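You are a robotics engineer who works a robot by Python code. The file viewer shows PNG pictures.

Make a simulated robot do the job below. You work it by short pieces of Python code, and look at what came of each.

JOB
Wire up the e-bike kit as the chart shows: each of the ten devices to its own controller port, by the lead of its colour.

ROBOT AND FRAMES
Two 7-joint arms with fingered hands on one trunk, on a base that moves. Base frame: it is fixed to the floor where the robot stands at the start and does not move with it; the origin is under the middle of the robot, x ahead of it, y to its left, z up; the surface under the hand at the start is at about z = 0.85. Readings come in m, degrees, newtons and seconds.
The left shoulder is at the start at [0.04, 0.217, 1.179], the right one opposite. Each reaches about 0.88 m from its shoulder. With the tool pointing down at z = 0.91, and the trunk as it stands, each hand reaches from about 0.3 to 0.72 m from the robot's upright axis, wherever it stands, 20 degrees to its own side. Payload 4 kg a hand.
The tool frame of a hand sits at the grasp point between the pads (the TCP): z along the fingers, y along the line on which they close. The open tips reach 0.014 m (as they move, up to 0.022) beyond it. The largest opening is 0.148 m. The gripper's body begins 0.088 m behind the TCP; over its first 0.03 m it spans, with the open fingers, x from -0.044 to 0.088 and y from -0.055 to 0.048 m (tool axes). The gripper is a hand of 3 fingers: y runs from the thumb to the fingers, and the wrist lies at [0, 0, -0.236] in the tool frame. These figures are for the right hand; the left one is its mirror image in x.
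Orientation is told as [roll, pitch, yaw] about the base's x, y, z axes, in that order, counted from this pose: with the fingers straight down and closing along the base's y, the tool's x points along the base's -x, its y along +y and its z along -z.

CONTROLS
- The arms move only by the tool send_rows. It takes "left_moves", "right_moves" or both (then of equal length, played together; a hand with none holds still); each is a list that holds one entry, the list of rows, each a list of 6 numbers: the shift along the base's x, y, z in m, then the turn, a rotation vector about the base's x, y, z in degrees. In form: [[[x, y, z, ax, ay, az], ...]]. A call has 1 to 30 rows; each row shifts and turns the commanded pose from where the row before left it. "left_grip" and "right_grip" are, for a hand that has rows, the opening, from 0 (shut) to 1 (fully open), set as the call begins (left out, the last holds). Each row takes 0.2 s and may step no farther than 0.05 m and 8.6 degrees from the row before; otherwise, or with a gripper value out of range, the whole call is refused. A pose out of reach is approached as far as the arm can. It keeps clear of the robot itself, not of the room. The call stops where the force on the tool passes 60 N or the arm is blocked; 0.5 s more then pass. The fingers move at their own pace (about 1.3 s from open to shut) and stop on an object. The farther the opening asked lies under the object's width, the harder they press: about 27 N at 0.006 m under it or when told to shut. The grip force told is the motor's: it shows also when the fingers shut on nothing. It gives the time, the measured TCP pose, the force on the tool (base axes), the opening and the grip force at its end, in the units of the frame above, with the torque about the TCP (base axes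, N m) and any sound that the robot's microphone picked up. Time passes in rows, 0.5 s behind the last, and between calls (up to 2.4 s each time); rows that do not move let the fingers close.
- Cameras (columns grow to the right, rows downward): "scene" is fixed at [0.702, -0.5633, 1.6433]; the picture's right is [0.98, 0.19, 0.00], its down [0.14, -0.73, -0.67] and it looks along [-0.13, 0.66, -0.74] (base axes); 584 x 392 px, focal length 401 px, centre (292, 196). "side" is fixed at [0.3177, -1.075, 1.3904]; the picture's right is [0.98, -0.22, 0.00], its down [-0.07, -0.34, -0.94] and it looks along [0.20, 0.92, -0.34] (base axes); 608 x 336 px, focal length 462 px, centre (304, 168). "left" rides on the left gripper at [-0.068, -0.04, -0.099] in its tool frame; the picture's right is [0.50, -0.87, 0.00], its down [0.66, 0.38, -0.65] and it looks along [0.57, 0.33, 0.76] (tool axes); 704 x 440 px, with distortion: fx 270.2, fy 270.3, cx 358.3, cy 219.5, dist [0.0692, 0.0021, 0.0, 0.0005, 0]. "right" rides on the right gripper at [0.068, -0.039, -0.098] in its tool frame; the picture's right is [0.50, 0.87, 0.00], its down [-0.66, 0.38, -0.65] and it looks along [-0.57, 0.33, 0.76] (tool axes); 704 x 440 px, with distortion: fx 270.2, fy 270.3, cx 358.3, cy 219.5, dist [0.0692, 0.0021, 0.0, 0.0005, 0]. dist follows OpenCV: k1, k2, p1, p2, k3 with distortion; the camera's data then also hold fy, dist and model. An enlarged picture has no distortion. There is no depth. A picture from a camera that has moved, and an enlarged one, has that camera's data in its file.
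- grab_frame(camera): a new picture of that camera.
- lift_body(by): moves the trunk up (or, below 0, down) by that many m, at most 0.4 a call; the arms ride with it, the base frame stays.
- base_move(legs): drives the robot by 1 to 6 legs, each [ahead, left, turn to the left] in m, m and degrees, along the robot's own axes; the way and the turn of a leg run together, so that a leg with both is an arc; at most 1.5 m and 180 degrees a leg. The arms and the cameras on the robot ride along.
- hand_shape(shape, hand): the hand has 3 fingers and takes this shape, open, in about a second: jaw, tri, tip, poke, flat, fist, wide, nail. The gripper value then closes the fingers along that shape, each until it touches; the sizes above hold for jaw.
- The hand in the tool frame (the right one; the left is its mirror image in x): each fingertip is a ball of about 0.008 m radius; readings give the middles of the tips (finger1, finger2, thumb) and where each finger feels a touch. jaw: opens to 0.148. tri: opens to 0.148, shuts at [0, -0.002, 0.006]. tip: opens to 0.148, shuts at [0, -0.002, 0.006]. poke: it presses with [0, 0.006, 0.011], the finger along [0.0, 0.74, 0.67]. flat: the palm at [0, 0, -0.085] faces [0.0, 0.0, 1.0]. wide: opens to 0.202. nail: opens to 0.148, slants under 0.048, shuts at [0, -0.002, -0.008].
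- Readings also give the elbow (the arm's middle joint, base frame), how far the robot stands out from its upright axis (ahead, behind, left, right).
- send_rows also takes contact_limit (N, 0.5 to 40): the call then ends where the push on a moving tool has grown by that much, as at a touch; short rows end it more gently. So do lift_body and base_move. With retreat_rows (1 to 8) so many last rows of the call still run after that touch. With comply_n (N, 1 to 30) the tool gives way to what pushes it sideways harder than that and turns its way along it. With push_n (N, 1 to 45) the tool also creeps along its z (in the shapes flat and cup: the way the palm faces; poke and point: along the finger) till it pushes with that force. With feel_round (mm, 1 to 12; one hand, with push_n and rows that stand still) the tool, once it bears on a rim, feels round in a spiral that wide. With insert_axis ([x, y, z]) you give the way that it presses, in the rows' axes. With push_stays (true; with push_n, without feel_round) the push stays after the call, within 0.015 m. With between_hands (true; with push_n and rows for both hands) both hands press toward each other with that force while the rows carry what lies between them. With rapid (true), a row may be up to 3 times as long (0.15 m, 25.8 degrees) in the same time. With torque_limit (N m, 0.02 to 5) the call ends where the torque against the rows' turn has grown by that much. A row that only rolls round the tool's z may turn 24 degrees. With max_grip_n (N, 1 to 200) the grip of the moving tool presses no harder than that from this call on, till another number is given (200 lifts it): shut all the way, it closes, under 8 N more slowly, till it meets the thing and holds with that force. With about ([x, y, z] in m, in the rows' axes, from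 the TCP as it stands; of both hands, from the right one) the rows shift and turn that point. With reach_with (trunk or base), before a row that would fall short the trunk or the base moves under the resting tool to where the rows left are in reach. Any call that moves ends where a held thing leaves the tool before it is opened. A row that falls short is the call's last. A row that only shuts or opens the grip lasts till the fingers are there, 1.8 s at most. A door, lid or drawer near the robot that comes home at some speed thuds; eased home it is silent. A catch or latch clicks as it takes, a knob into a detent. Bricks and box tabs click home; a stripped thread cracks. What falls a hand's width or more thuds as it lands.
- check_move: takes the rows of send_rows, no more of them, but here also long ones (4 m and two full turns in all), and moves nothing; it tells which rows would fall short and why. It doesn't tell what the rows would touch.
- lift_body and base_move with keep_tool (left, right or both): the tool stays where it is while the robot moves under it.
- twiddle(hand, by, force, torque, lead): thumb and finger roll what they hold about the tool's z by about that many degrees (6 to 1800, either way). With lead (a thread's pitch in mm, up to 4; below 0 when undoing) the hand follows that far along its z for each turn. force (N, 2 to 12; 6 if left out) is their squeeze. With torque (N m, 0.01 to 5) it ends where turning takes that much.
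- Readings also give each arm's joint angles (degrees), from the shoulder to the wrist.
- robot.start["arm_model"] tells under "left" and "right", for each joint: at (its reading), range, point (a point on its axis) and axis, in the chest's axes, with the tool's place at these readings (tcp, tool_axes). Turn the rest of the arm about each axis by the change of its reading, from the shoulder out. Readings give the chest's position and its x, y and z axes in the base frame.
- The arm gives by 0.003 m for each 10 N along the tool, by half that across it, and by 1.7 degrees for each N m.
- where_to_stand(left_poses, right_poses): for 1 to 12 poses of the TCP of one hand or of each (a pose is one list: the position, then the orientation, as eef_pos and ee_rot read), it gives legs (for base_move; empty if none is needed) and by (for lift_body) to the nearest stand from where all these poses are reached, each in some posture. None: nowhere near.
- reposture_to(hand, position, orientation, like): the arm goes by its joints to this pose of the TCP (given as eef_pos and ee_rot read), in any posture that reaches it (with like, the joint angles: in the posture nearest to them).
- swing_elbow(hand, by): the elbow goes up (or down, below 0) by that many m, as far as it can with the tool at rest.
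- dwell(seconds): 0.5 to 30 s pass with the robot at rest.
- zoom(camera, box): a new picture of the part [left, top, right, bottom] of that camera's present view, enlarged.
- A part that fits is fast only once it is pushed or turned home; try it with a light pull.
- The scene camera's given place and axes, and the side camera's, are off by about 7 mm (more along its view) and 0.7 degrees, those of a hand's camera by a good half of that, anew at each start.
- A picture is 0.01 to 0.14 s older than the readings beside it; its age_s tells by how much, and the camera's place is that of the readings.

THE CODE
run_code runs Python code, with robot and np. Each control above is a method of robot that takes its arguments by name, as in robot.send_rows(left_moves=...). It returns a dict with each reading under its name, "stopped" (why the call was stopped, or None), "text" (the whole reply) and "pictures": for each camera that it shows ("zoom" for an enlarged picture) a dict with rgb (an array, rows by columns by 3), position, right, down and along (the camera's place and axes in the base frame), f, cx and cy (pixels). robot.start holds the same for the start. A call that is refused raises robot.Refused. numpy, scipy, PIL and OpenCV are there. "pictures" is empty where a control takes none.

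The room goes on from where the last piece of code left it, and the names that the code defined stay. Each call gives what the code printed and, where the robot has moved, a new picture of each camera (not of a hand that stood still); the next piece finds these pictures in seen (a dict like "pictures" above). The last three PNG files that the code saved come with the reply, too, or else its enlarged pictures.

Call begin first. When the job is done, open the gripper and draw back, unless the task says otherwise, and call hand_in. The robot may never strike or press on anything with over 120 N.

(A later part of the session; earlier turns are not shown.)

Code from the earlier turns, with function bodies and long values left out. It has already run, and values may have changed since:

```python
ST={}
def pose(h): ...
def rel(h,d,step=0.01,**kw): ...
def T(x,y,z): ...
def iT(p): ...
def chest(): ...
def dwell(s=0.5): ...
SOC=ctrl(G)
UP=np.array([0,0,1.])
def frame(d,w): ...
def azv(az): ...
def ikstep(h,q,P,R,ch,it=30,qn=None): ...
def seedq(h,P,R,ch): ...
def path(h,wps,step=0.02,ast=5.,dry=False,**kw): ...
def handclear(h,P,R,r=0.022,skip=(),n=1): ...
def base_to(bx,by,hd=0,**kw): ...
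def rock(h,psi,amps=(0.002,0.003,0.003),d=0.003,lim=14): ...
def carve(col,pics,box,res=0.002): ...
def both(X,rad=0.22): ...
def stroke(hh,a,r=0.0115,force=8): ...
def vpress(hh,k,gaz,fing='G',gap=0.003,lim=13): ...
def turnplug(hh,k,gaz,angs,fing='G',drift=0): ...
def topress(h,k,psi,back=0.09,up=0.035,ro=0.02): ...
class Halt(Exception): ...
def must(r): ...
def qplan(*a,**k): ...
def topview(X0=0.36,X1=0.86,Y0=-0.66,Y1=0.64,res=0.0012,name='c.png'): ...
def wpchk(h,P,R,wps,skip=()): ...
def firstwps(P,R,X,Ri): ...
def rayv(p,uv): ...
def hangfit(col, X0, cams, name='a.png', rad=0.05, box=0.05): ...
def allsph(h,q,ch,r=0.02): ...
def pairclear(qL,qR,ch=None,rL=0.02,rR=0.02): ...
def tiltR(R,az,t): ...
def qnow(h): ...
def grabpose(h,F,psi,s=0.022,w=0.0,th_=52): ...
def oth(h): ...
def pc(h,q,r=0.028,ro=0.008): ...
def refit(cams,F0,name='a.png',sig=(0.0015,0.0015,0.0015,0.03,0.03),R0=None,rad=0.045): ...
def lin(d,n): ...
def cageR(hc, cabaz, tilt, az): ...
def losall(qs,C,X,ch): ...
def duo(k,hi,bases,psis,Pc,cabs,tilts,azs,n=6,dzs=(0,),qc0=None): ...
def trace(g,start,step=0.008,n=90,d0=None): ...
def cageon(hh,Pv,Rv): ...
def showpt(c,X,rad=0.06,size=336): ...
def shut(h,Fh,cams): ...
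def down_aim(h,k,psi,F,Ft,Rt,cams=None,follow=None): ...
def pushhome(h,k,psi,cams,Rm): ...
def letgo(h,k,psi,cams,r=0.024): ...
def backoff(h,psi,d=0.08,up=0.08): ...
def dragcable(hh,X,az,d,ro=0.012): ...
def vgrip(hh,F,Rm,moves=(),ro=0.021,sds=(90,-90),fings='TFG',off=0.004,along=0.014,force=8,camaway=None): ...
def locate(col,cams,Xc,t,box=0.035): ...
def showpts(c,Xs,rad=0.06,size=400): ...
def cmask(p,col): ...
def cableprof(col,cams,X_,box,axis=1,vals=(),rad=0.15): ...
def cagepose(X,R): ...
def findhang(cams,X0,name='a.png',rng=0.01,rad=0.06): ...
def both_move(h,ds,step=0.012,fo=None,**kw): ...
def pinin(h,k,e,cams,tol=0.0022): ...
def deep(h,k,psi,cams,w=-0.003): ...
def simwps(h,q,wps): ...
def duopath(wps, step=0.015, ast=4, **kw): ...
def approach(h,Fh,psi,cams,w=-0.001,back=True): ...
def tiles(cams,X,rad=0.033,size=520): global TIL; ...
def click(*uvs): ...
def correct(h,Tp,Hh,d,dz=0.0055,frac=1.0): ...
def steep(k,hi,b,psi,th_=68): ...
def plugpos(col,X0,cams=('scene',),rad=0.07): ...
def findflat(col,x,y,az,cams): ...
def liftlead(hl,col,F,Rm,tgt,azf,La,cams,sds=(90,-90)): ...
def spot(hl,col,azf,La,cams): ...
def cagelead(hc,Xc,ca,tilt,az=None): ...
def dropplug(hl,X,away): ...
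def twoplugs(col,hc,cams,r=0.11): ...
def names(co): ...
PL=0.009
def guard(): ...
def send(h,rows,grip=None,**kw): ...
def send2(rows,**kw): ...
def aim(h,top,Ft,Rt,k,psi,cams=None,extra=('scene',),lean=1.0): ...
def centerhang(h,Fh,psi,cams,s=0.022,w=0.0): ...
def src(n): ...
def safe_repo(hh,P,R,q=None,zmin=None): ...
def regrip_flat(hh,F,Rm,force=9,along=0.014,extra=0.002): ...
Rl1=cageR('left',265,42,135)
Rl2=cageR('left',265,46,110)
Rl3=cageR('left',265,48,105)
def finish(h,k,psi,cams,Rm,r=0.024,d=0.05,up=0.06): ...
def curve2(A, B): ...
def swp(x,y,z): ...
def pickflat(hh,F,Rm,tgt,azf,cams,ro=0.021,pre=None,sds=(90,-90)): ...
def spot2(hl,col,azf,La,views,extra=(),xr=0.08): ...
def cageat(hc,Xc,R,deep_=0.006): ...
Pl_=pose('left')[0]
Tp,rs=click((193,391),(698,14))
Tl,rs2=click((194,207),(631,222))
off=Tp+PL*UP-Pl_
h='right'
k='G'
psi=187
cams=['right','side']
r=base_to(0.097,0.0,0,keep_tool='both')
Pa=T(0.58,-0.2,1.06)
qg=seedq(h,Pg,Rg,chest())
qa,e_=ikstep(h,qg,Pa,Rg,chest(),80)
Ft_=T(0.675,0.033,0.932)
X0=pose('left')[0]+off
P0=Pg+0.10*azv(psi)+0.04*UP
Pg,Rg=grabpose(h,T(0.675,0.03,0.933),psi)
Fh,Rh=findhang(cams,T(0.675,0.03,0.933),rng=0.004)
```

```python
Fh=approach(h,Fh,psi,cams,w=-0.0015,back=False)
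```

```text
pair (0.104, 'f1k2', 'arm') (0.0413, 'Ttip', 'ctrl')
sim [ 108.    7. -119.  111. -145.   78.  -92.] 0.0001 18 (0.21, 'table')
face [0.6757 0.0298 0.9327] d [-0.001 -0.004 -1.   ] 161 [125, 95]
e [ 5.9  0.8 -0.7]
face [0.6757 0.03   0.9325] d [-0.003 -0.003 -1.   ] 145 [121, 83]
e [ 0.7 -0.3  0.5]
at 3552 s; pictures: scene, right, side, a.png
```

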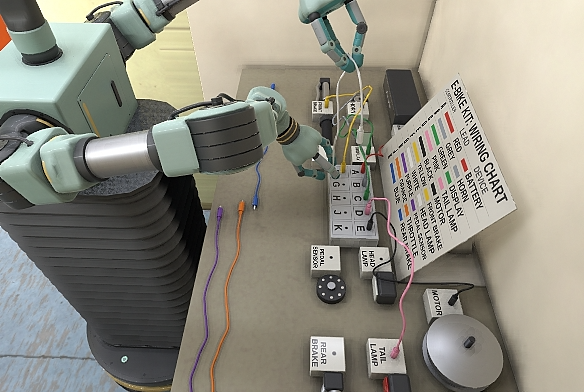

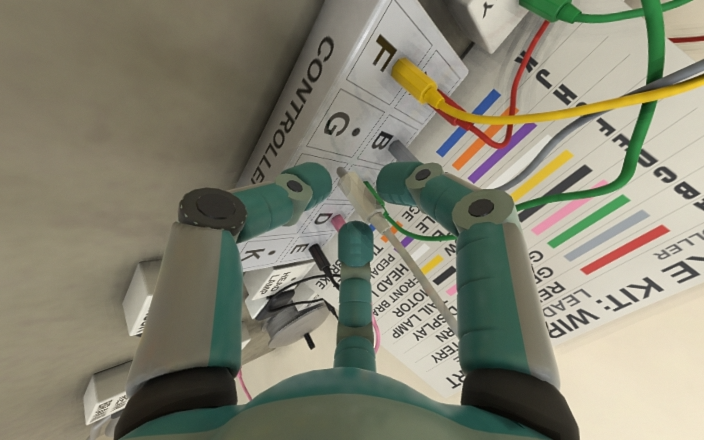

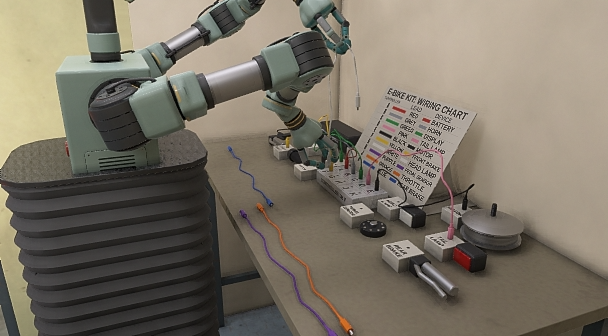

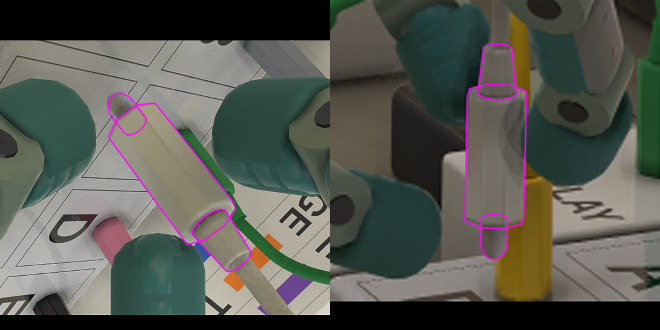

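```python
F,Ft,Rt=shut(h,Fh,cams)
assert ST[h+'_touch'] is not None
d_=SOC[k]+0.032*UP-F
both_move(h,[d_],step=0.008,fo=[d_-0.004*UP-T(0.012,0,0)],contact_limit=3); F=F+d_
e,Ft,Rt=down_aim(h,k,psi,F,Ft,Rt,cams=cams); print(qnow(h).round(0))
```

```text
3554.1 gf 13.7 gap 0.0135 [[0.012, 0.0045, 0.0038], [-0.0122, 0.0046, 0.0042], [0.0002, -0.0078, 0.0025]] [[0.0063, 0.0049, 0.0051], [-0.007, 0.0046, 0.0035], [0.0002, -0.0042, 0.0063]]
face [0.6755 0.0291 0.9325] d [ 0.116  0.028 -0.993] 59 [34, 49]
pinch-plug [ 0.9  1.4 21.4]
3558.3 d [ 0.121  0.025 -0.992] x [-0.3  0.8 -0.3  0.3 -0.4] score 50 [38, 46] | theta 59 pinch [-21.   -0.9  -1.2] | tip-hole [ 3.   1.8 14.4] [(1, [-0.1, 0.8, -0.6]), (1, [-0.1, 0.2, 0.3])]
3559.9 d [-0.008 -0.016 -1.   ] x [ 0.1  1.  -0.  -0.3  0.1] score 41 [38, 49] | theta 59 pinch [-21.3  -1.1  -1.1] | tip-hole [-1.2 -1.   6.7] [(2, [0.7, 0.6, 0.2]), (1, [-0.0, 0.1, 0.3])]
3560.5 d [ 0.003 -0.023 -1.   ] x [ 0.4  1.  -0.9  0.4  0.5] score 38 [35, 48] | theta 59 pinch [-21.5  -0.7  -0.7] | tip-hole [1.1 0.  4.6] [(1, [0.1, -0.3, 0.6]), (1, [-0.3, 0.2, 0.2])]
e [-0.9 -0.  -4.6]
[ 103.    4. -118.   89. -129.   69. -110.]
at 3560 s; pictures: scene, right, left, side, b.png, a.png
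```

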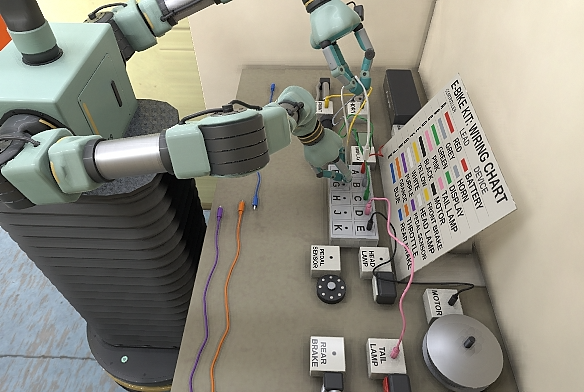

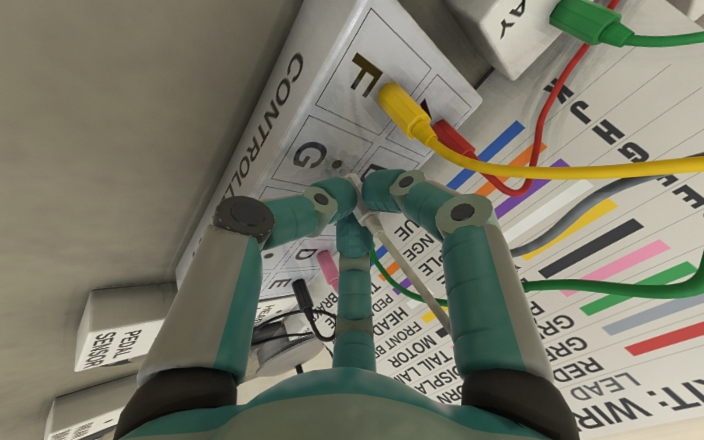

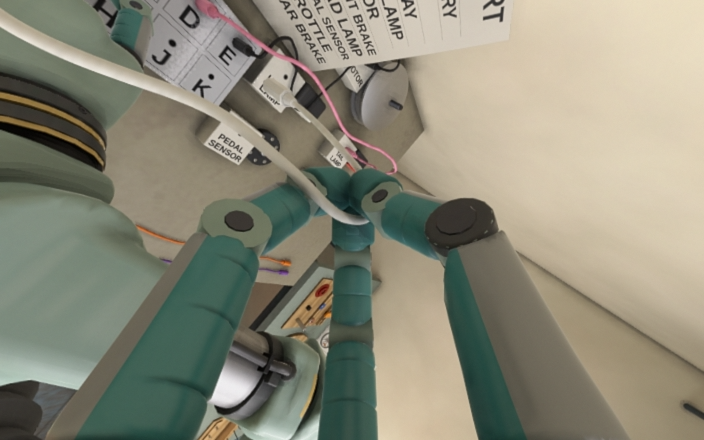

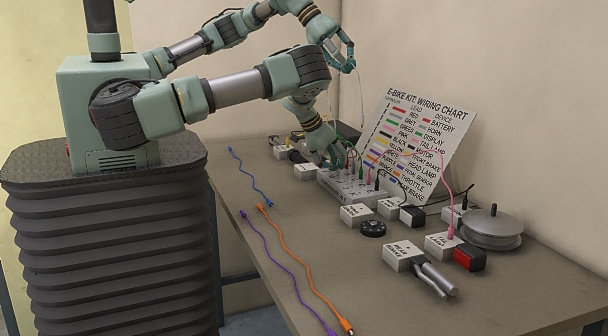

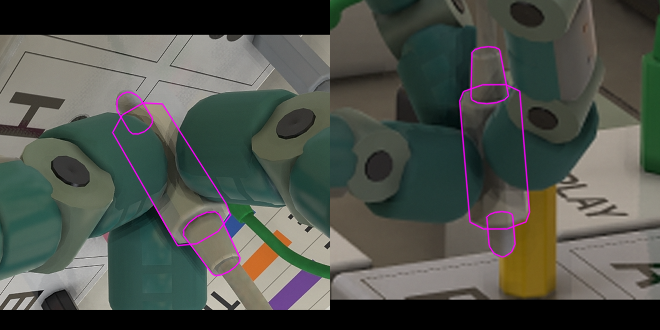

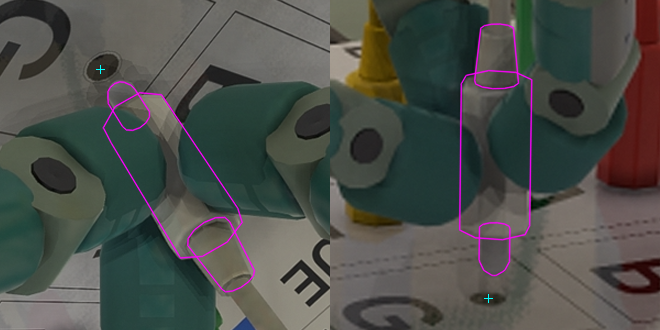

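```python
try: F,Rm=pinin(h,k,e,cams,tol=0.0025)
except Halt: print('check failed')
tiles(cams,SOC[k]+0.004*UP,rad=0.016,size=380)
```

```text
pin in F [ 0.4 -1.5  3.2] True
reg [None, [-0.1, 0.2, 0.3]]
G face-hole mm [-0.2 -0.1  5.8] d [ 0.004 -0.022 -1.   ] 40 [36, 35]
at 3562 s; pictures: scene, right, side, c.png, a.png
```

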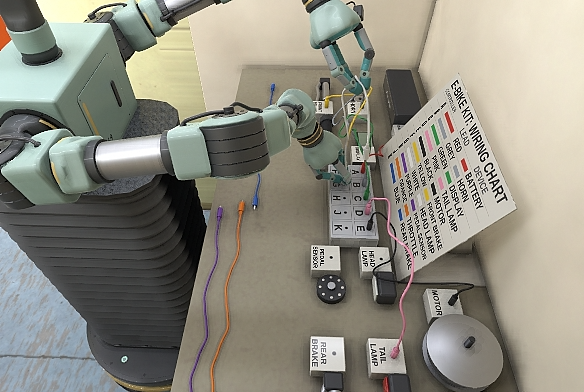

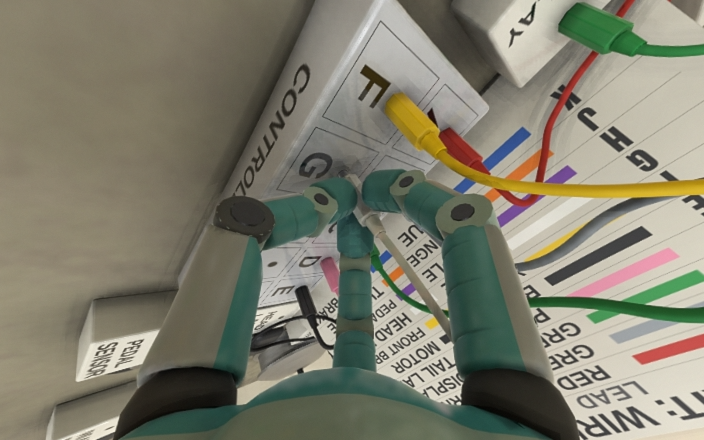

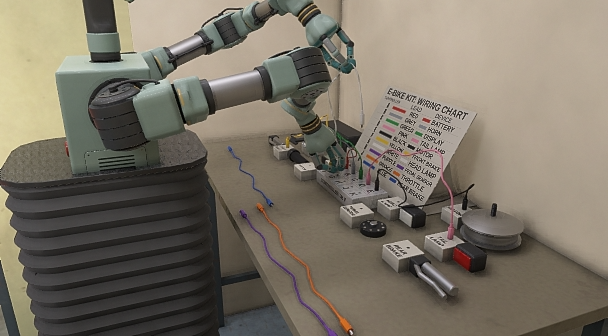

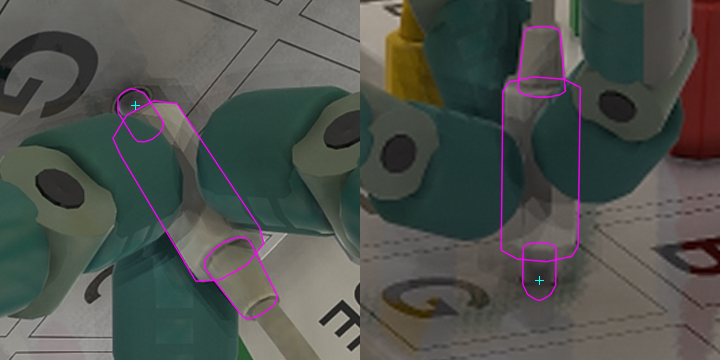

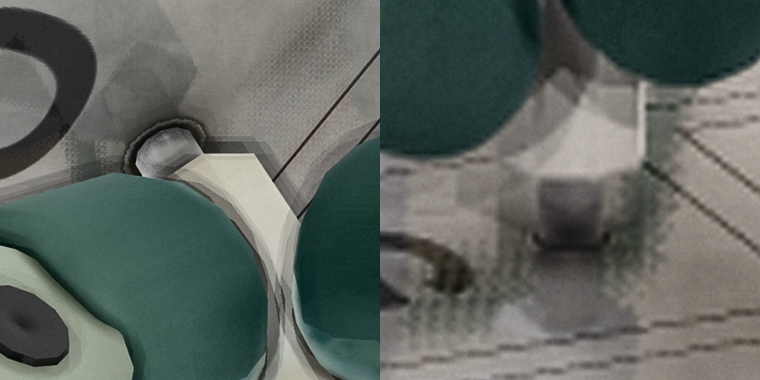

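```python
finish(h,k,psi,cams,Rm,r=0.0225)
```

```text
3563.3 [0.7005 0.0409 0.9162] F [-0.4 -0.4  5.9] gf 16.1 [[0.006, 0.0075, 0.0053], [-0.006, 0.0069, 0.0046], [-0.0007, -0.0015, 0.0066]]
3563.9 [0.7017 0.0409 0.9152] F [-0.1 -0.6  9.4] gf 15.9 [[0.006, 0.0076, 0.0044], [-0.007, 0.0067, 0.0035], [0.0006, -0.0017, 0.0058]]
  >> heard: snap
3564.7 [0.7017 0.0403 0.9114] F [-0.  -0.9  8.6] gf 15.7 [[0.0058, 0.0082, 0.0042], [-0.0074, 0.0069, 0.0037], [0.0, -0.0005, 0.0057]]
snap
home [0.7001 0.0421 0.9103] [-0.1 -0.3 12.6] True
reg [None, None]
G face-hole mm [-0.5 -0.7 -0. ] d [-0.001 -0.011 -1.   ] 28 [33, 30]
unloaded [1.  0.3 3.7]
[1.9 0.7 3.7] [None, None, [0.004, -0.0255, 0.0146]]
G face-hole mm [0.  0.2 0.3] d [-0.005  0.001 -1.   ] 56 [74, 39]
at 3577 s; pictures: scene, right, side, a.png
```

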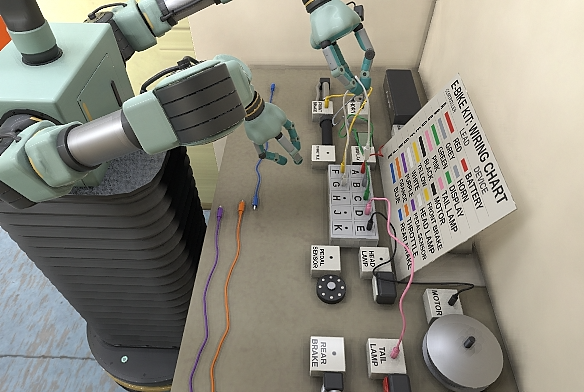

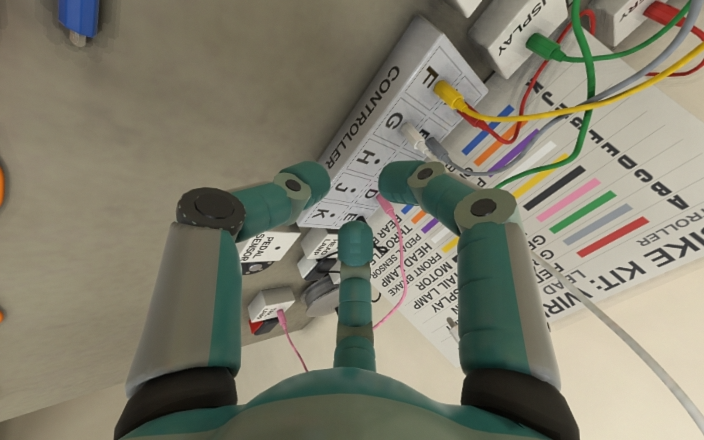

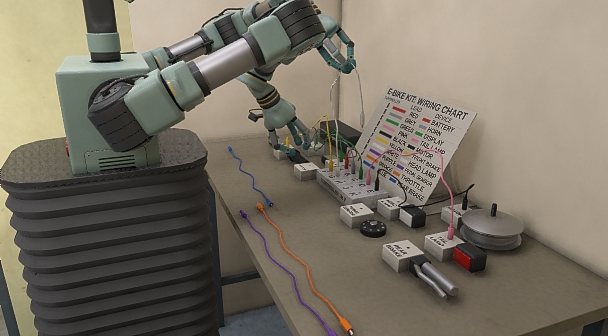

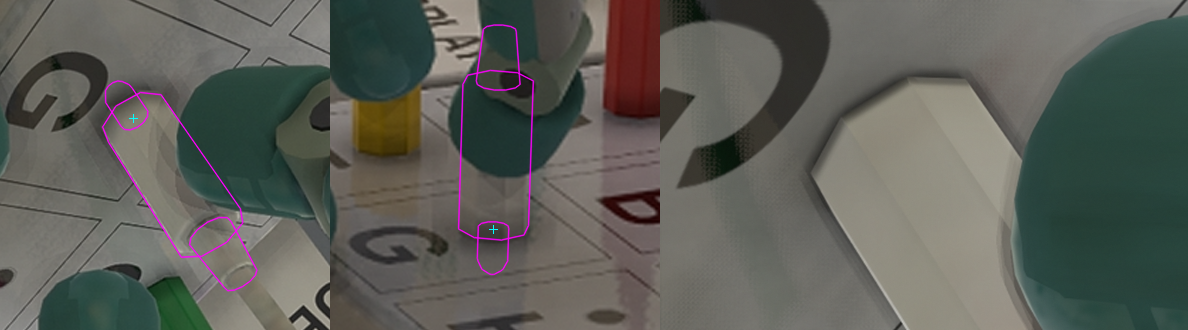

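```python
k='HEAD'; Pl_=pose('left')[0]; print(iT(Pl_))
for Pc_ in (T(0.77,-0.08,1.03),T(0.745,-0.08,1.035)):
    o=duo('HEAD','right',[(0.097,0.0,0),(0.097,-0.05,-5),(0.097,-0.1,-5),(0.097,-0.05,-12)],[185,195,205],Pc_,[265],[48],[105],qc0=qnow('left'),n=5); print()
for b in [(0.097,0.0,0),(0.097,-0.05,-5),(0.097,-0.1,-5),(0.097,-0.05,-12)]: print(b,[steep('HEAD','right',b,p_,62) for p_ in (185,195,205)])
tiles(['side','scene','left'],Pl_+T(0.028,-0.028,-0.165),rad=0.05,size=400)
```

```text
[ 0.7044 -0.0152  1.2222]
50.1 (0.097, -0.1, -5) 0 205 (265, 48, 105) [91, 17, -110, 77, -122, 46, -147] [81, 29, -70, 65, -93, 73, 8] (0.147, 'PED') (0.151, 'cableF') (0.068, 'f2tip', 'f1k2') (0.011, 'rTk1') (0.0007, 'Ttip', 'HEAD')
49.6 (0.097, 0.0, 0) 0 195 (265, 48, 105) [94, 34, -114, 87, -131, 48, -135] [83, 9, -71, 51, -96, 71, 10] (0.14, 'cableE') (0.152, 'cableF') (0.063, 'f1tip', 'f1l1') (0.016, 'rTk1') (0.0007, 'Ttip', 'HEAD')
49.6 (0.097, -0.05, -5) 0 195 (265, 48, 105) [93, 20, -114, 81, -129, 49, -134] [81, 23, -70, 64, -96, 71, 13] (0.14, 'cableE') (0.151, 'cableF') (0.063, 'f1tip', 'f1l1') (0.016, 'rTk1') (0.0007, 'Ttip', 'HEAD')
49.6 (0.097, -0.1, -5) 0 195 (265, 48, 105) [94, 14, -114, 78, -130, 50, -130] [81, 29, -70, 65, -93, 73, 8] (0.14, 'cableE') (0.151, 'cableF') (0.063, 'f1tip', 'f1l1') (0.016, 'rTk1') (0.0007, 'Ttip', 'HEAD')
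47.5 (0.097, 0.0, 0) 0 185 (265, 48, 105) [96, 30, -116, 88, -138, 55, -122] [83, 9, -71, 51, -96, 71, 10] (0.13, 'cableE') (0.152, 'cableF') (0.056, 'f1tip', 'f1base') (0.02, 'rf2k1') (0.0007, 'Ttip', 'HEAD')

50.1 (0.097, -0.1, -5) 0 205 (265, 48, 105) [91, 17, -110, 77, -122, 46, -147] [80, 33, -70, 74, -95, 71, 15] (0.147, 'PED') (0.157, 'cableF') (0.068, 'f1tip', 'f1base') (0.011, 'rTk1') (0.0007, 'Ttip', 'HEAD')
49.0 (0.097, -0.1, -5) 0 195 (265, 48, 105) [94, 14, -114, 78, -130, 50, -130] [80, 33, -70, 74, -95, 71, 15] (0.14, 'cableE') (0.157, 'cableF') (0.061, 'f1tip', 'f1base') (0.016, 'rTk1') (0.0007, 'Ttip', 'HEAD')
48.7 (0.097, 0.0, 0) 0 195 (265, 48, 105) [94, 34, -114, 87, -131, 48, -135] [82, 13, -71, 62, -99, 69, 18] (0.14, 'cableE') (0.157, 'cableF') (0.06, 'f1tip', 'f1base') (0.016, 'rTk1') (0.0007, 'Ttip', 'HEAD')
48.7 (0.097, -0.05, -5) 0 195 (265, 48, 105) [93, 20, -114, 81, -129, 49, -134] [81, 27, -70, 73, -98, 69, 20] (0.14, 'cableE') (0.157, 'cableF') (0.06, 'f1tip', 'f1base') (0.016, 'rTk1') (0.0007, 'Ttip', 'HEAD')
46.9 (0.097, 0.0, 0) 0 185 (265, 48, 105) [96, 30, -116, 88, -138, 55, -122] [82, 13, -71, 62, -99, 69, 18] (0.13, 'cableE') (0.157, 'cableF') (0.054, 'f1tip', 'f1base') (0.02, 'rf2k1') (0.0007, 'Ttip', 'HEAD')

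(0.097, 0.0, 0) [([98, 26, -118, 79, -117, 57, -139], 28, (0.127, 'cableE')), ([98, 28, -118, 78, -110, 52, -152], 19, (0.135, 'cableE')), ([94, 31, -111, 76, -106, 54, -170], 1, (0.142, 'cableE'))]
(0.097, -0.05, -5) [([96, 13, -117, 70, -114, 58, -140], 30, (0.127, 'cableE')), ([96, 15, -116, 70, -108, 53, -153], 19, (0.135, 'cableE')), ([94, 17, -111, 68, -104, 54, -170], 2, (0.142, 'cableE'))]
(0.097, -0.1, -5) [([96, 7, -116, 67, -114, 60, -137], 30, (0.127, 'cableE')), ([96, 9, -116, 67, -109, 55, -149], 22, (0.135, 'cableE')), ([94, 11, -113, 66, -104, 53, -165], 7, (0.142, 'cableE'))]
(0.097, -0.05, -12) [([94, 3, -115, 60, -109, 58, -148], 23, (0.127, 'cableE')), ([88, 7, -101, 60, -116, 63, -165], 6, (0.135, 'cableE')), ([93, 6, -113, 57, -94, 52, -171], 1, (0.142, 'cableE'))]
at 3577 s; pictures: a.png
```

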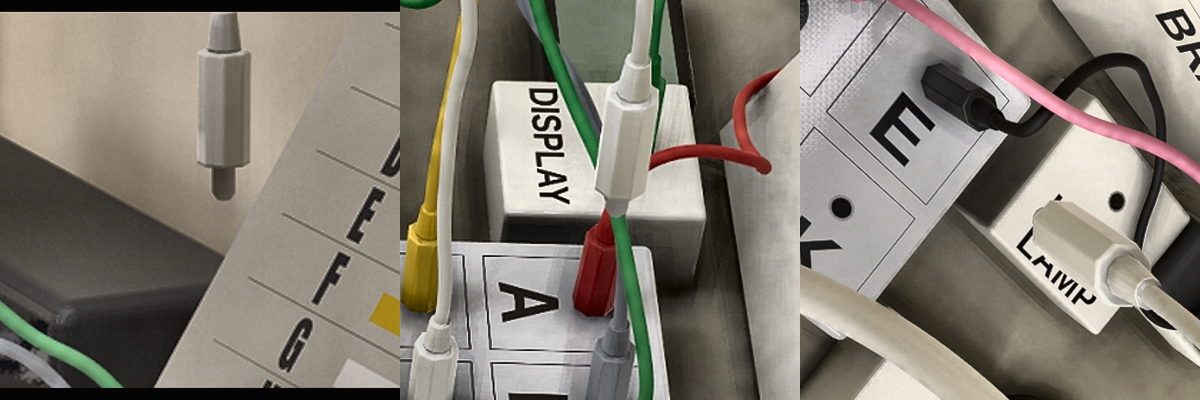

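```python
Tp,rs=click((223,199),(617,215)); print(iT(Tp),rs); off=Tp+PL*UP-Pl_; print(iT(off))
psi=192
r=base_to(0.097,-0.07,-4,keep_tool='both'); print(r['stopped'],'cut short' in r['text'])
X0=T(0.685,-0.10,0.935); Pg,Rg=grabpose(h,X0,psi); P0=Pg+0.10*azv(psi)+0.04*UP
must(path(h,[(P0,Rg)],step=0.02,contact_limit=4))
off2=T(0.018,-0.04,-0.157)
must(path('left',[(T(0.67,-0.03,1.2),Rl1),(X0-off2,Rl2)],step=0.008,contact_limit=2.5)); dwell(2)
print(pc('left',qnow('left')))
tiles(['side','right','scene'],X0+0.012*UP,rad=0.05,size=400)
```

```text
[ 0.7356 -0.0496  1.0586] [0.3 0.3]
[ 0.0312 -0.0344 -0.1546]
base [ 0.0966 -0.0755 -3.9   ]
None False
sim [ 116.   17. -119.  129. -146.   75.  -93.] 0.0001 15 (0.252, 'table')
sim [  88.   39.  -72.  100. -104.   71.   40.] 0.0001 41 (0.203, 'cableFRONT')
(0.085, 'f1k1', 'f1k2')
at 3596 s; pictures: scene, right, left, side, a.png
```

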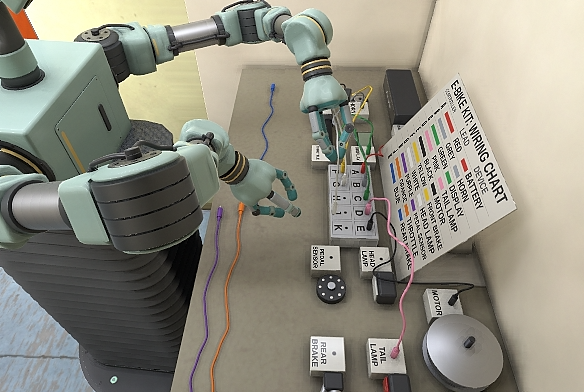

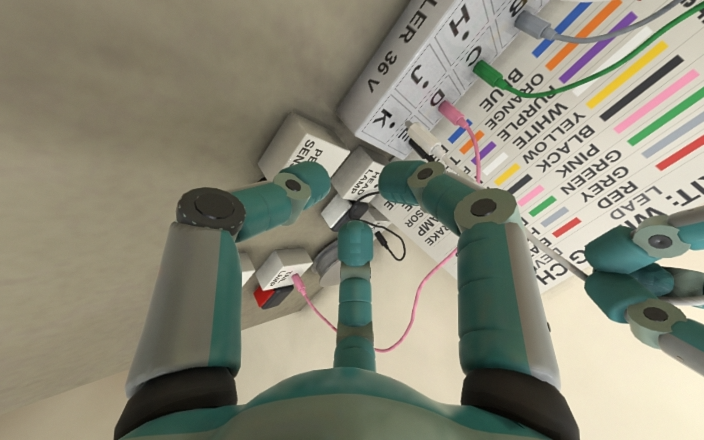

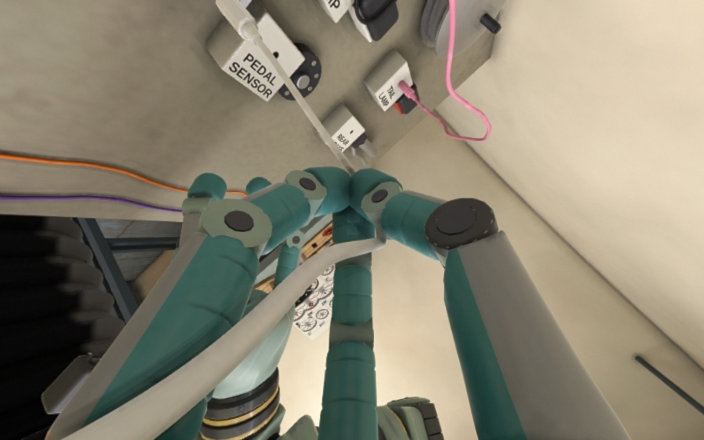

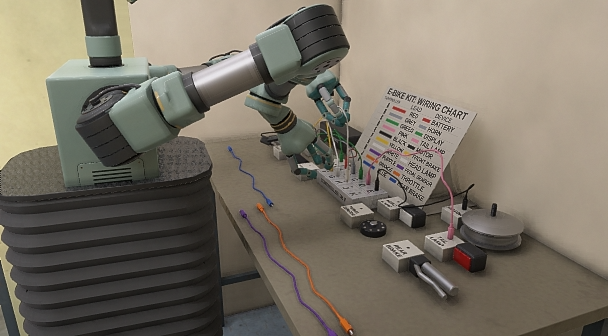

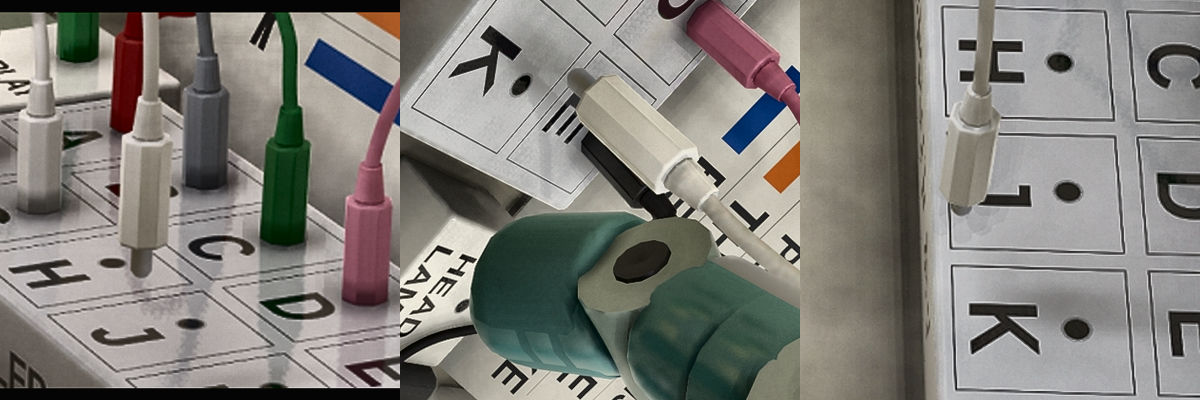

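```python
Tp,rs=click((141,276),(571,73)); print(iT(Tp),rs)
Fh,Rh=refit(cams,Tp+PL*UP,sig=(0.001,0.001,0.001,0.02,0.02)); print(iT(Fh-pose('left')[0]))
for ps_ in (185,192,200,210):
    Pg,Rg=grabpose(h,Fh,ps_); q,e_=ikstep(h,qnow(h),Pg,Rg,chest()); print(ps_,q.round(0),pc(h,q,0.028,0.008),pc(h,q),handclear(h,Pg,Rg,0.028))
```

```text
[ 0.6778 -0.0839  0.9219] [0.2 0.2]
face [ 0.6779 -0.0836  0.9309] d [-0.018 -0.015 -1.   ] 117 [111, 122]
[ 0.01   -0.0235 -0.1621]
185 [ 107.    7. -120.  105. -142.   72.  -97.] (0.034, 'f1k1', 'palm') (0.034, 'f1k1', 'palm') (0.0386, 'Ttip', 'ctrl')
192 [ 107.   10. -120.  106. -142.   66. -101.] (0.036, 'f1k1', 'palm') (0.036, 'f1k1', 'palm') (0.0384, 'Ttip', 'ctrl')
200 [ 107.   13. -120.  106. -141.   59. -108.] (0.039, 'f1k1', 'palm') (0.039, 'f1k1', 'palm') (0.0378, 'Ttip', 'ctrl')
210 [ 107.   17. -121.  106. -136.   49. -117.] (0.043, 'f1tip', 'palm') (0.043, 'f1tip', 'palm') (0.0368, 'Ttip', 'ctrl')
at 3596 s; pictures: a.png
```

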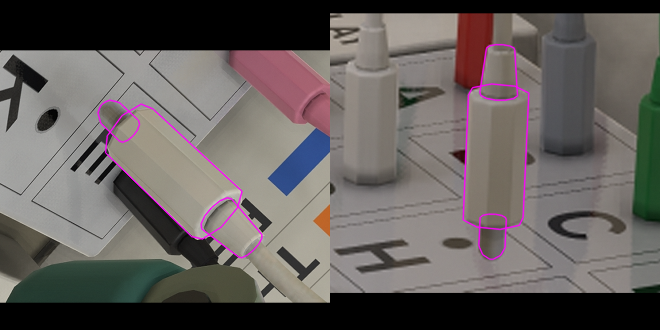

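```python
Fh=approach(h,Fh,psi,cams,w=-0.002)
F,Ft,Rt=shut(h,Fh,cams)
```

```text
pair (0.036, 'f1k1', 'palm') (0.0384, 'Ttip', 'ctrl')
sim [ 108.   12. -120.  113. -146.   70.  -97.] 0.0 16 (0.21, 'table')
face [ 0.6779 -0.0831  0.9304] d [-0.015 -0.008 -1.   ] 111 [111, 108]
e [5.3 1.1 2.1]
face [ 0.6774 -0.0843  0.9312] d [-0.024 -0.025 -0.999] 105 [109, 105]
e [-0.5  0.1  0.2]
3607.3 gf 14.6 gap 0.0115 [[0.0101, 0.0048, 0.0045], [-0.012, 0.0061, 0.0056], [-0.0008, -0.008, 0.0039]] [[0.0063, 0.0053, 0.0042], [-0.0074, 0.006, 0.0056], [-0.002, -0.0038, 0.0064]]
face [ 0.6794 -0.087   0.9316] d [ 0.135 -0.017 -0.991] 48 [36, 47]
pinch-plug [ 0.5  3.1 21.4]
at 3607 s; pictures: scene, right, side, a.png, b.png
```

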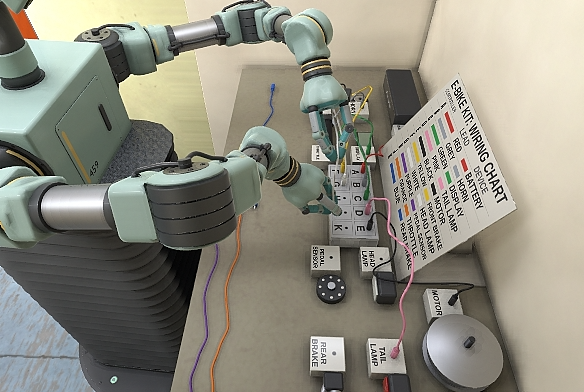

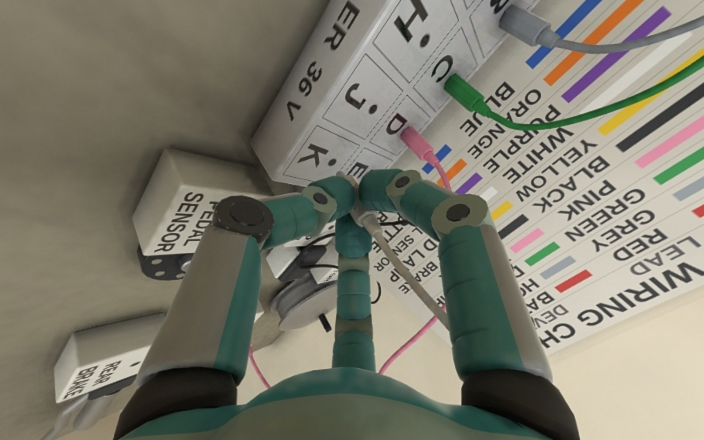

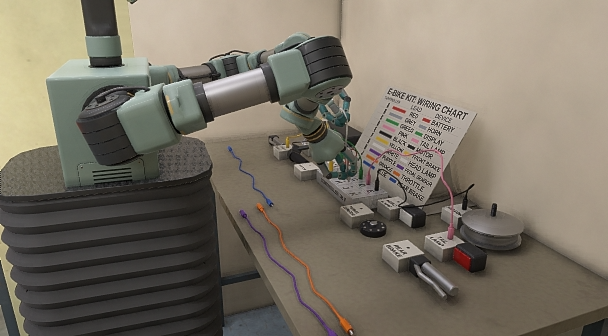

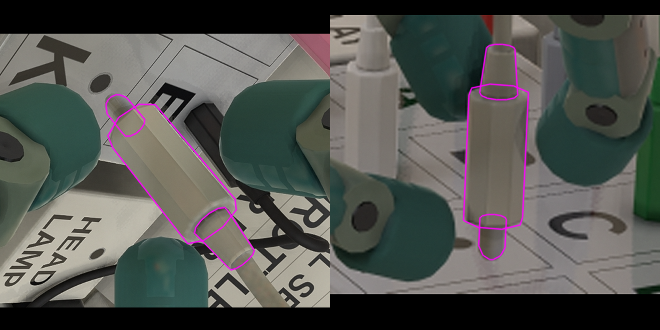

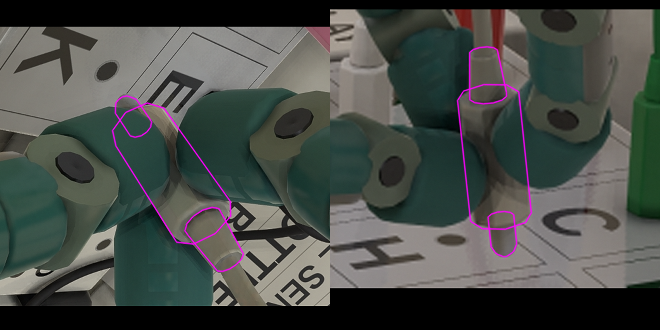

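```python
r=rel('left',T(0,0.004,0.04),step=0.003,contact_limit=1.8); dwell()
print(iT(pose('left')[0]),ST.get('left_mean force'),ST.get('right_mean force'),ST['right_touch'])
F2,Rm2=refit(cams,F,sig=(0.001,0.001,0.001,0.05,0.05),R0=pose(h)[1]@Rt)
```

```text
STOPPED: stopped in row 14 (left hand): the force on the tool changed by as much as was asked; the commanded pose now lies on the row's line, as far along as the tool got
[ 0.6676 -0.0561  1.1265] [-0.05, -0.12, -0.57] [-0.09, -0.13, 0.37] [[0.0052, 0.0059, 0.0047], [-0.0075, 0.0071, 0.0052], [-0.0015, -0.0026, 0.0071]]
face [ 0.6797 -0.087   0.9322] d [ 0.119 -0.025 -0.993] 53 [33, 49]
at 3611 s; pictures: scene, left, side, a.png
```

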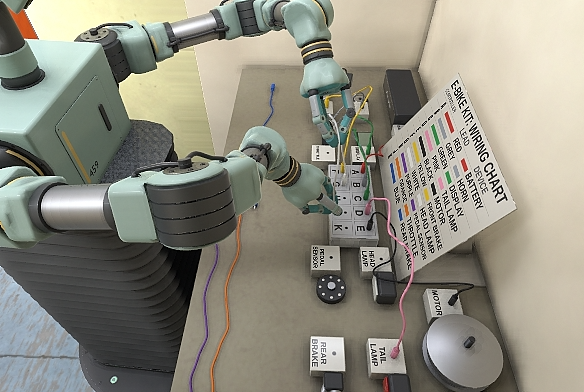

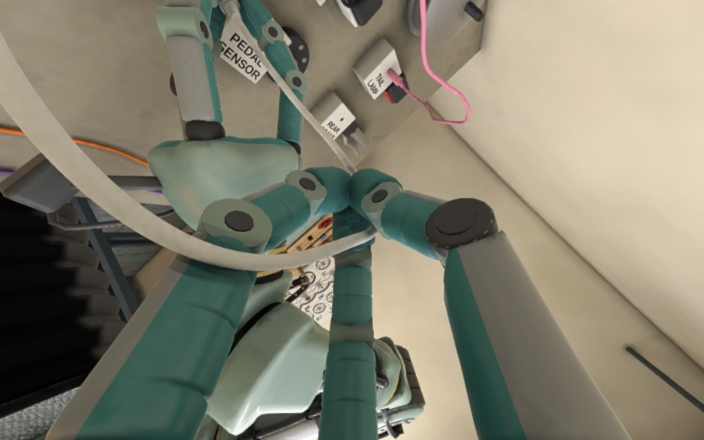

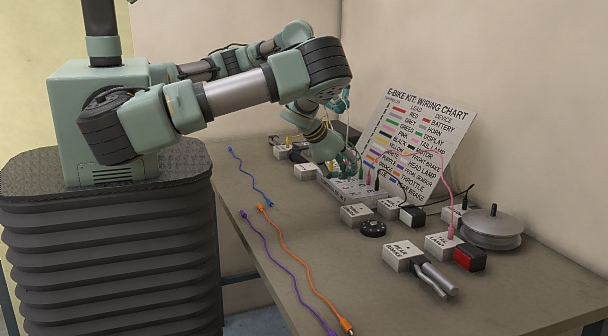

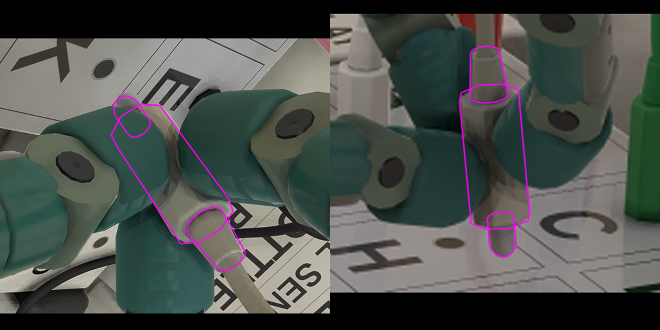

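```python
F=0.5*(F+F2); Pi_,Ri_=pose(h)
w1={h:(Pi_+T(0.715,-0.176,0.927)-F,Ri_),'left':(T(0.71,-0.10,1.095),Rl3)}
w2={h:(Pi_+SOC[k]+0.033*UP-F,Ri_),'left':(T(0.752,-0.085,1.055),Rl3)}
duopath([w1,w2],step=0.007,contact_limit=3); dwell()
F=pose(h)[0]+pose(h)[1]@Ft; print(iT(F),pc(h,qnow(h)))
e,Ft,Rt=down_aim(h,k,psi,F,Ft,Rt,cams=cams,follow=-0.012*UP); print(qnow(h).round(0),pc(h,qnow(h)))
```

```text
[ 0.7813 -0.1755  0.9169] (0.047, 'f1tip', 'f1base')
3620.1 d [ 0.12   0.012 -0.993] x [-0.7  1.5 -0.6 -0.6  0.1] score 31 [30, 23] | theta 59 pinch [-20.2  -1.1  -1. ] | tip-hole [ 0.7  1.2 14.3] [(1, [-0.3, 0.5, -0.6]), (1, [0.1, -0.1, -0.1])]
3621.2 d [ 0.029 -0.013 -0.999] x [-0.3  1.4  0.1  1.7  1.8] score 36 [31, 42] | theta 60 pinch [-19.9  -1.   -1.1] | tip-hole [ 1.9 -0.6  5.8] [(1, [-0.5, -0.8, -0.1]), (1, [0.0, -0.1, -0.1])]
3622.2 d [ 0.01   0.005 -1.   ] x [0.4 1.4 0.  0.5 1.4] score 37 [31, 38] | theta 61 pinch [-20.3  -1.   -1.2] | tip-hole [0.4 1.1 4.9] [None, None]
e [-0.3 -0.9 -4.8]
[ 101.   15. -121.   77. -109.   51. -139.] (0.045, 'f1tip', 'f1base')
at 3622 s; pictures: scene, right, left, side, a.png
```

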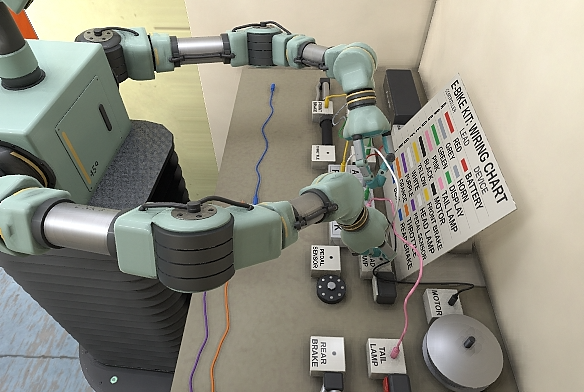

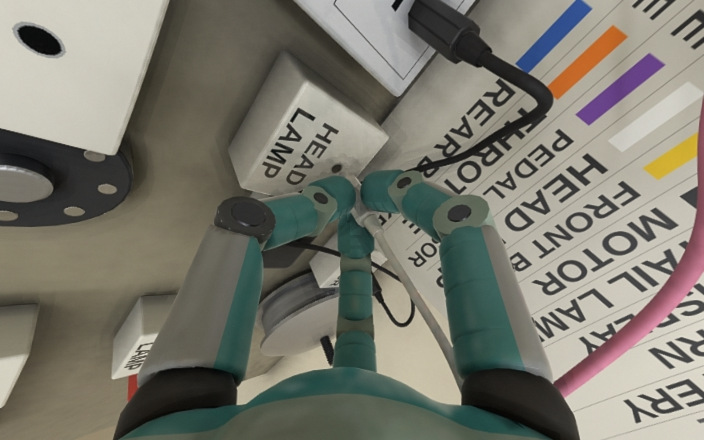

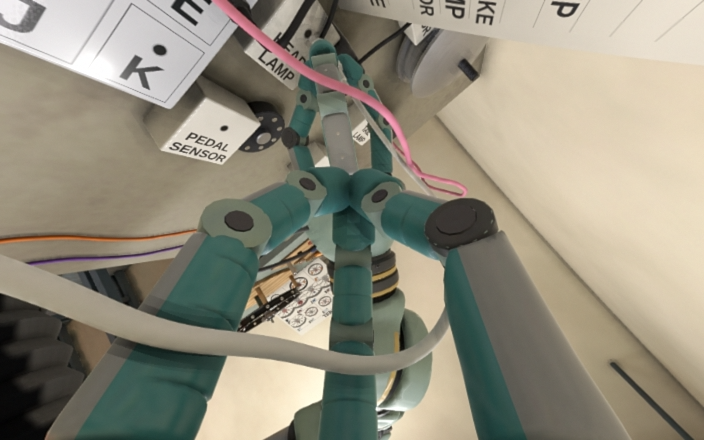

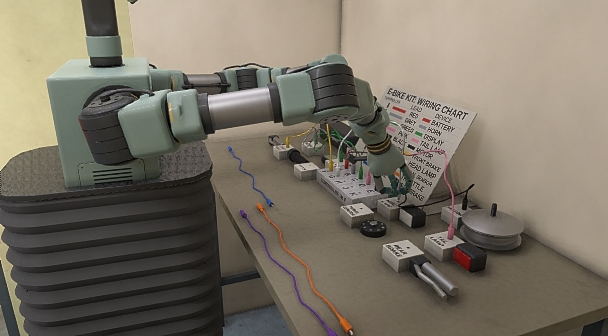

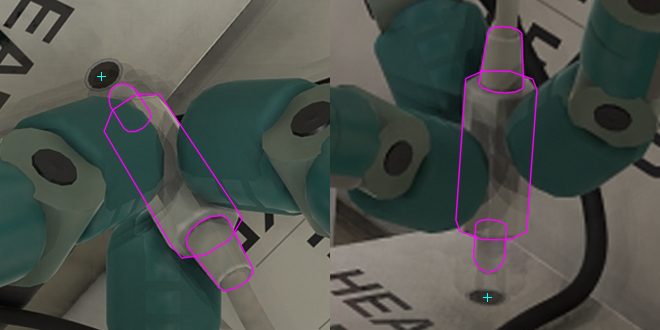

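```python
try: F,Rm=pinin(h,k,e,cams,tol=0.0025)
except Halt: print('check failed')
tiles(cams,SOC[k]+0.004*UP,rad=0.016,size=380)
```

```text
pin in F [-2.   1.   3.3] True
reg [None, None]
HEAD face-hole mm [-0.  -0.1  6.7] d [-0.049 -0.02  -0.999] 30 [31, 38]
at 3624 s; pictures: scene, right, side, c.png, a.png
```

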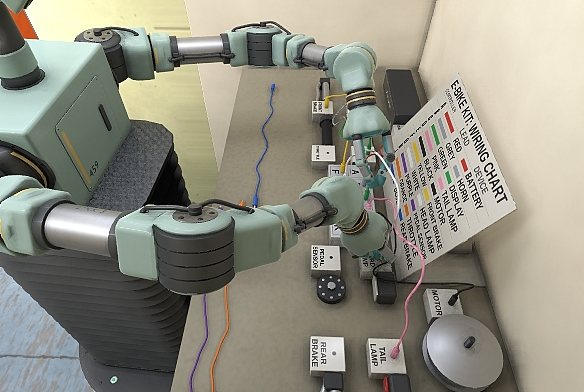

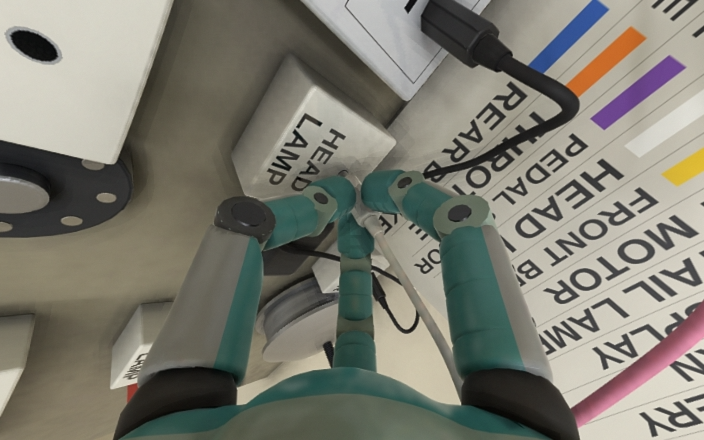

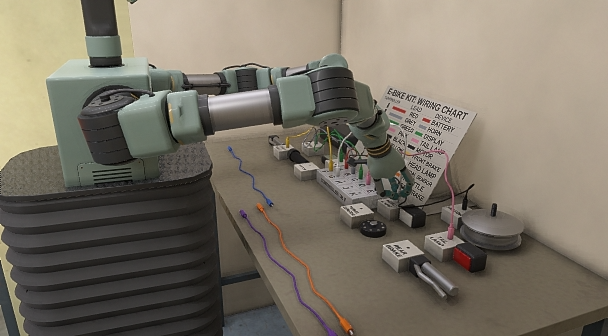

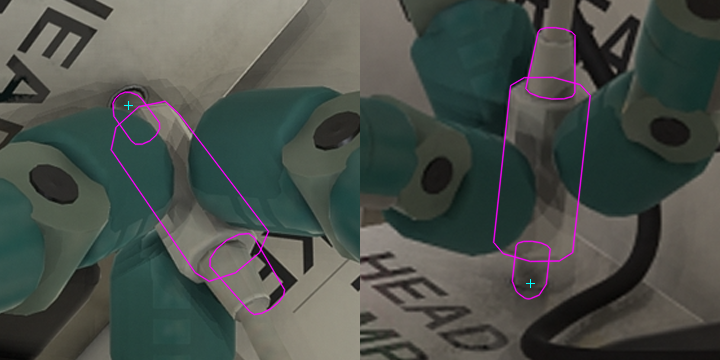

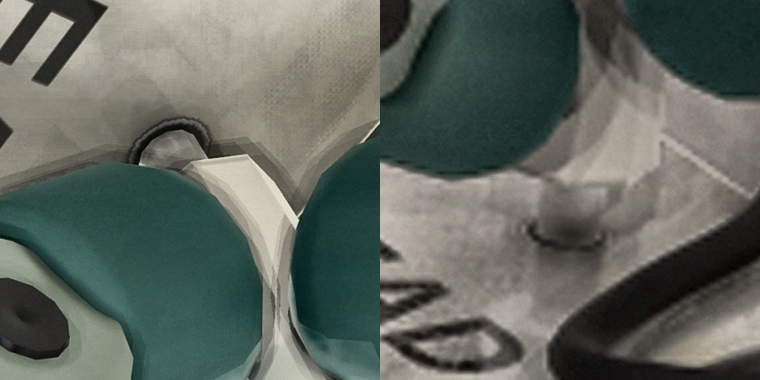

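```python
finish(h,k,psi,cams,frame(-UP,azv(180)),r=0.0225)
```

```text
3625.7 [ 0.7762 -0.1766  0.9111] F [-1.1  1.6  6.8] gf 16.1 [[0.0066, 0.0069, 0.0053], [-0.0075, 0.0069, 0.0042], [-0.0001, -0.0026, 0.0073]]
3626.7 [ 0.7754 -0.1775  0.9097] F [-0.7  0.5  9.5] gf 16.0 [[0.0055, 0.0073, 0.0052], [-0.0066, 0.0061, 0.0037], [0.0004, -0.002, 0.0066]]
  >> heard: snap
3627.6 [ 0.7756 -0.1761  0.9058] F [-2.9  1.7  9.2] gf 16.1 [[0.0059, 0.0071, 0.0052], [-0.0069, 0.0076, 0.0044], [0.0001, -0.0023, 0.0073]]
snap
home [ 0.7753 -0.1765  0.9053] [-3.5 -0.4 13.1] True
reg [None, None]
HEAD face-hole mm [-0.3 -0.5 -1.6] d [-0.018  0.01  -1.   ] 23 [28, 30]
unloaded [1.  1.5 2.8]
[0.6 0.1 2.6] [None, None, [-0.0055, -0.0258, 0.0147]]
HEAD face-hole mm [-0.3 -1.   0.1] d [ 0.019  0.008 -1.   ] 57 [62, 53]
at 3640 s; pictures: scene, right, side, a.png
```

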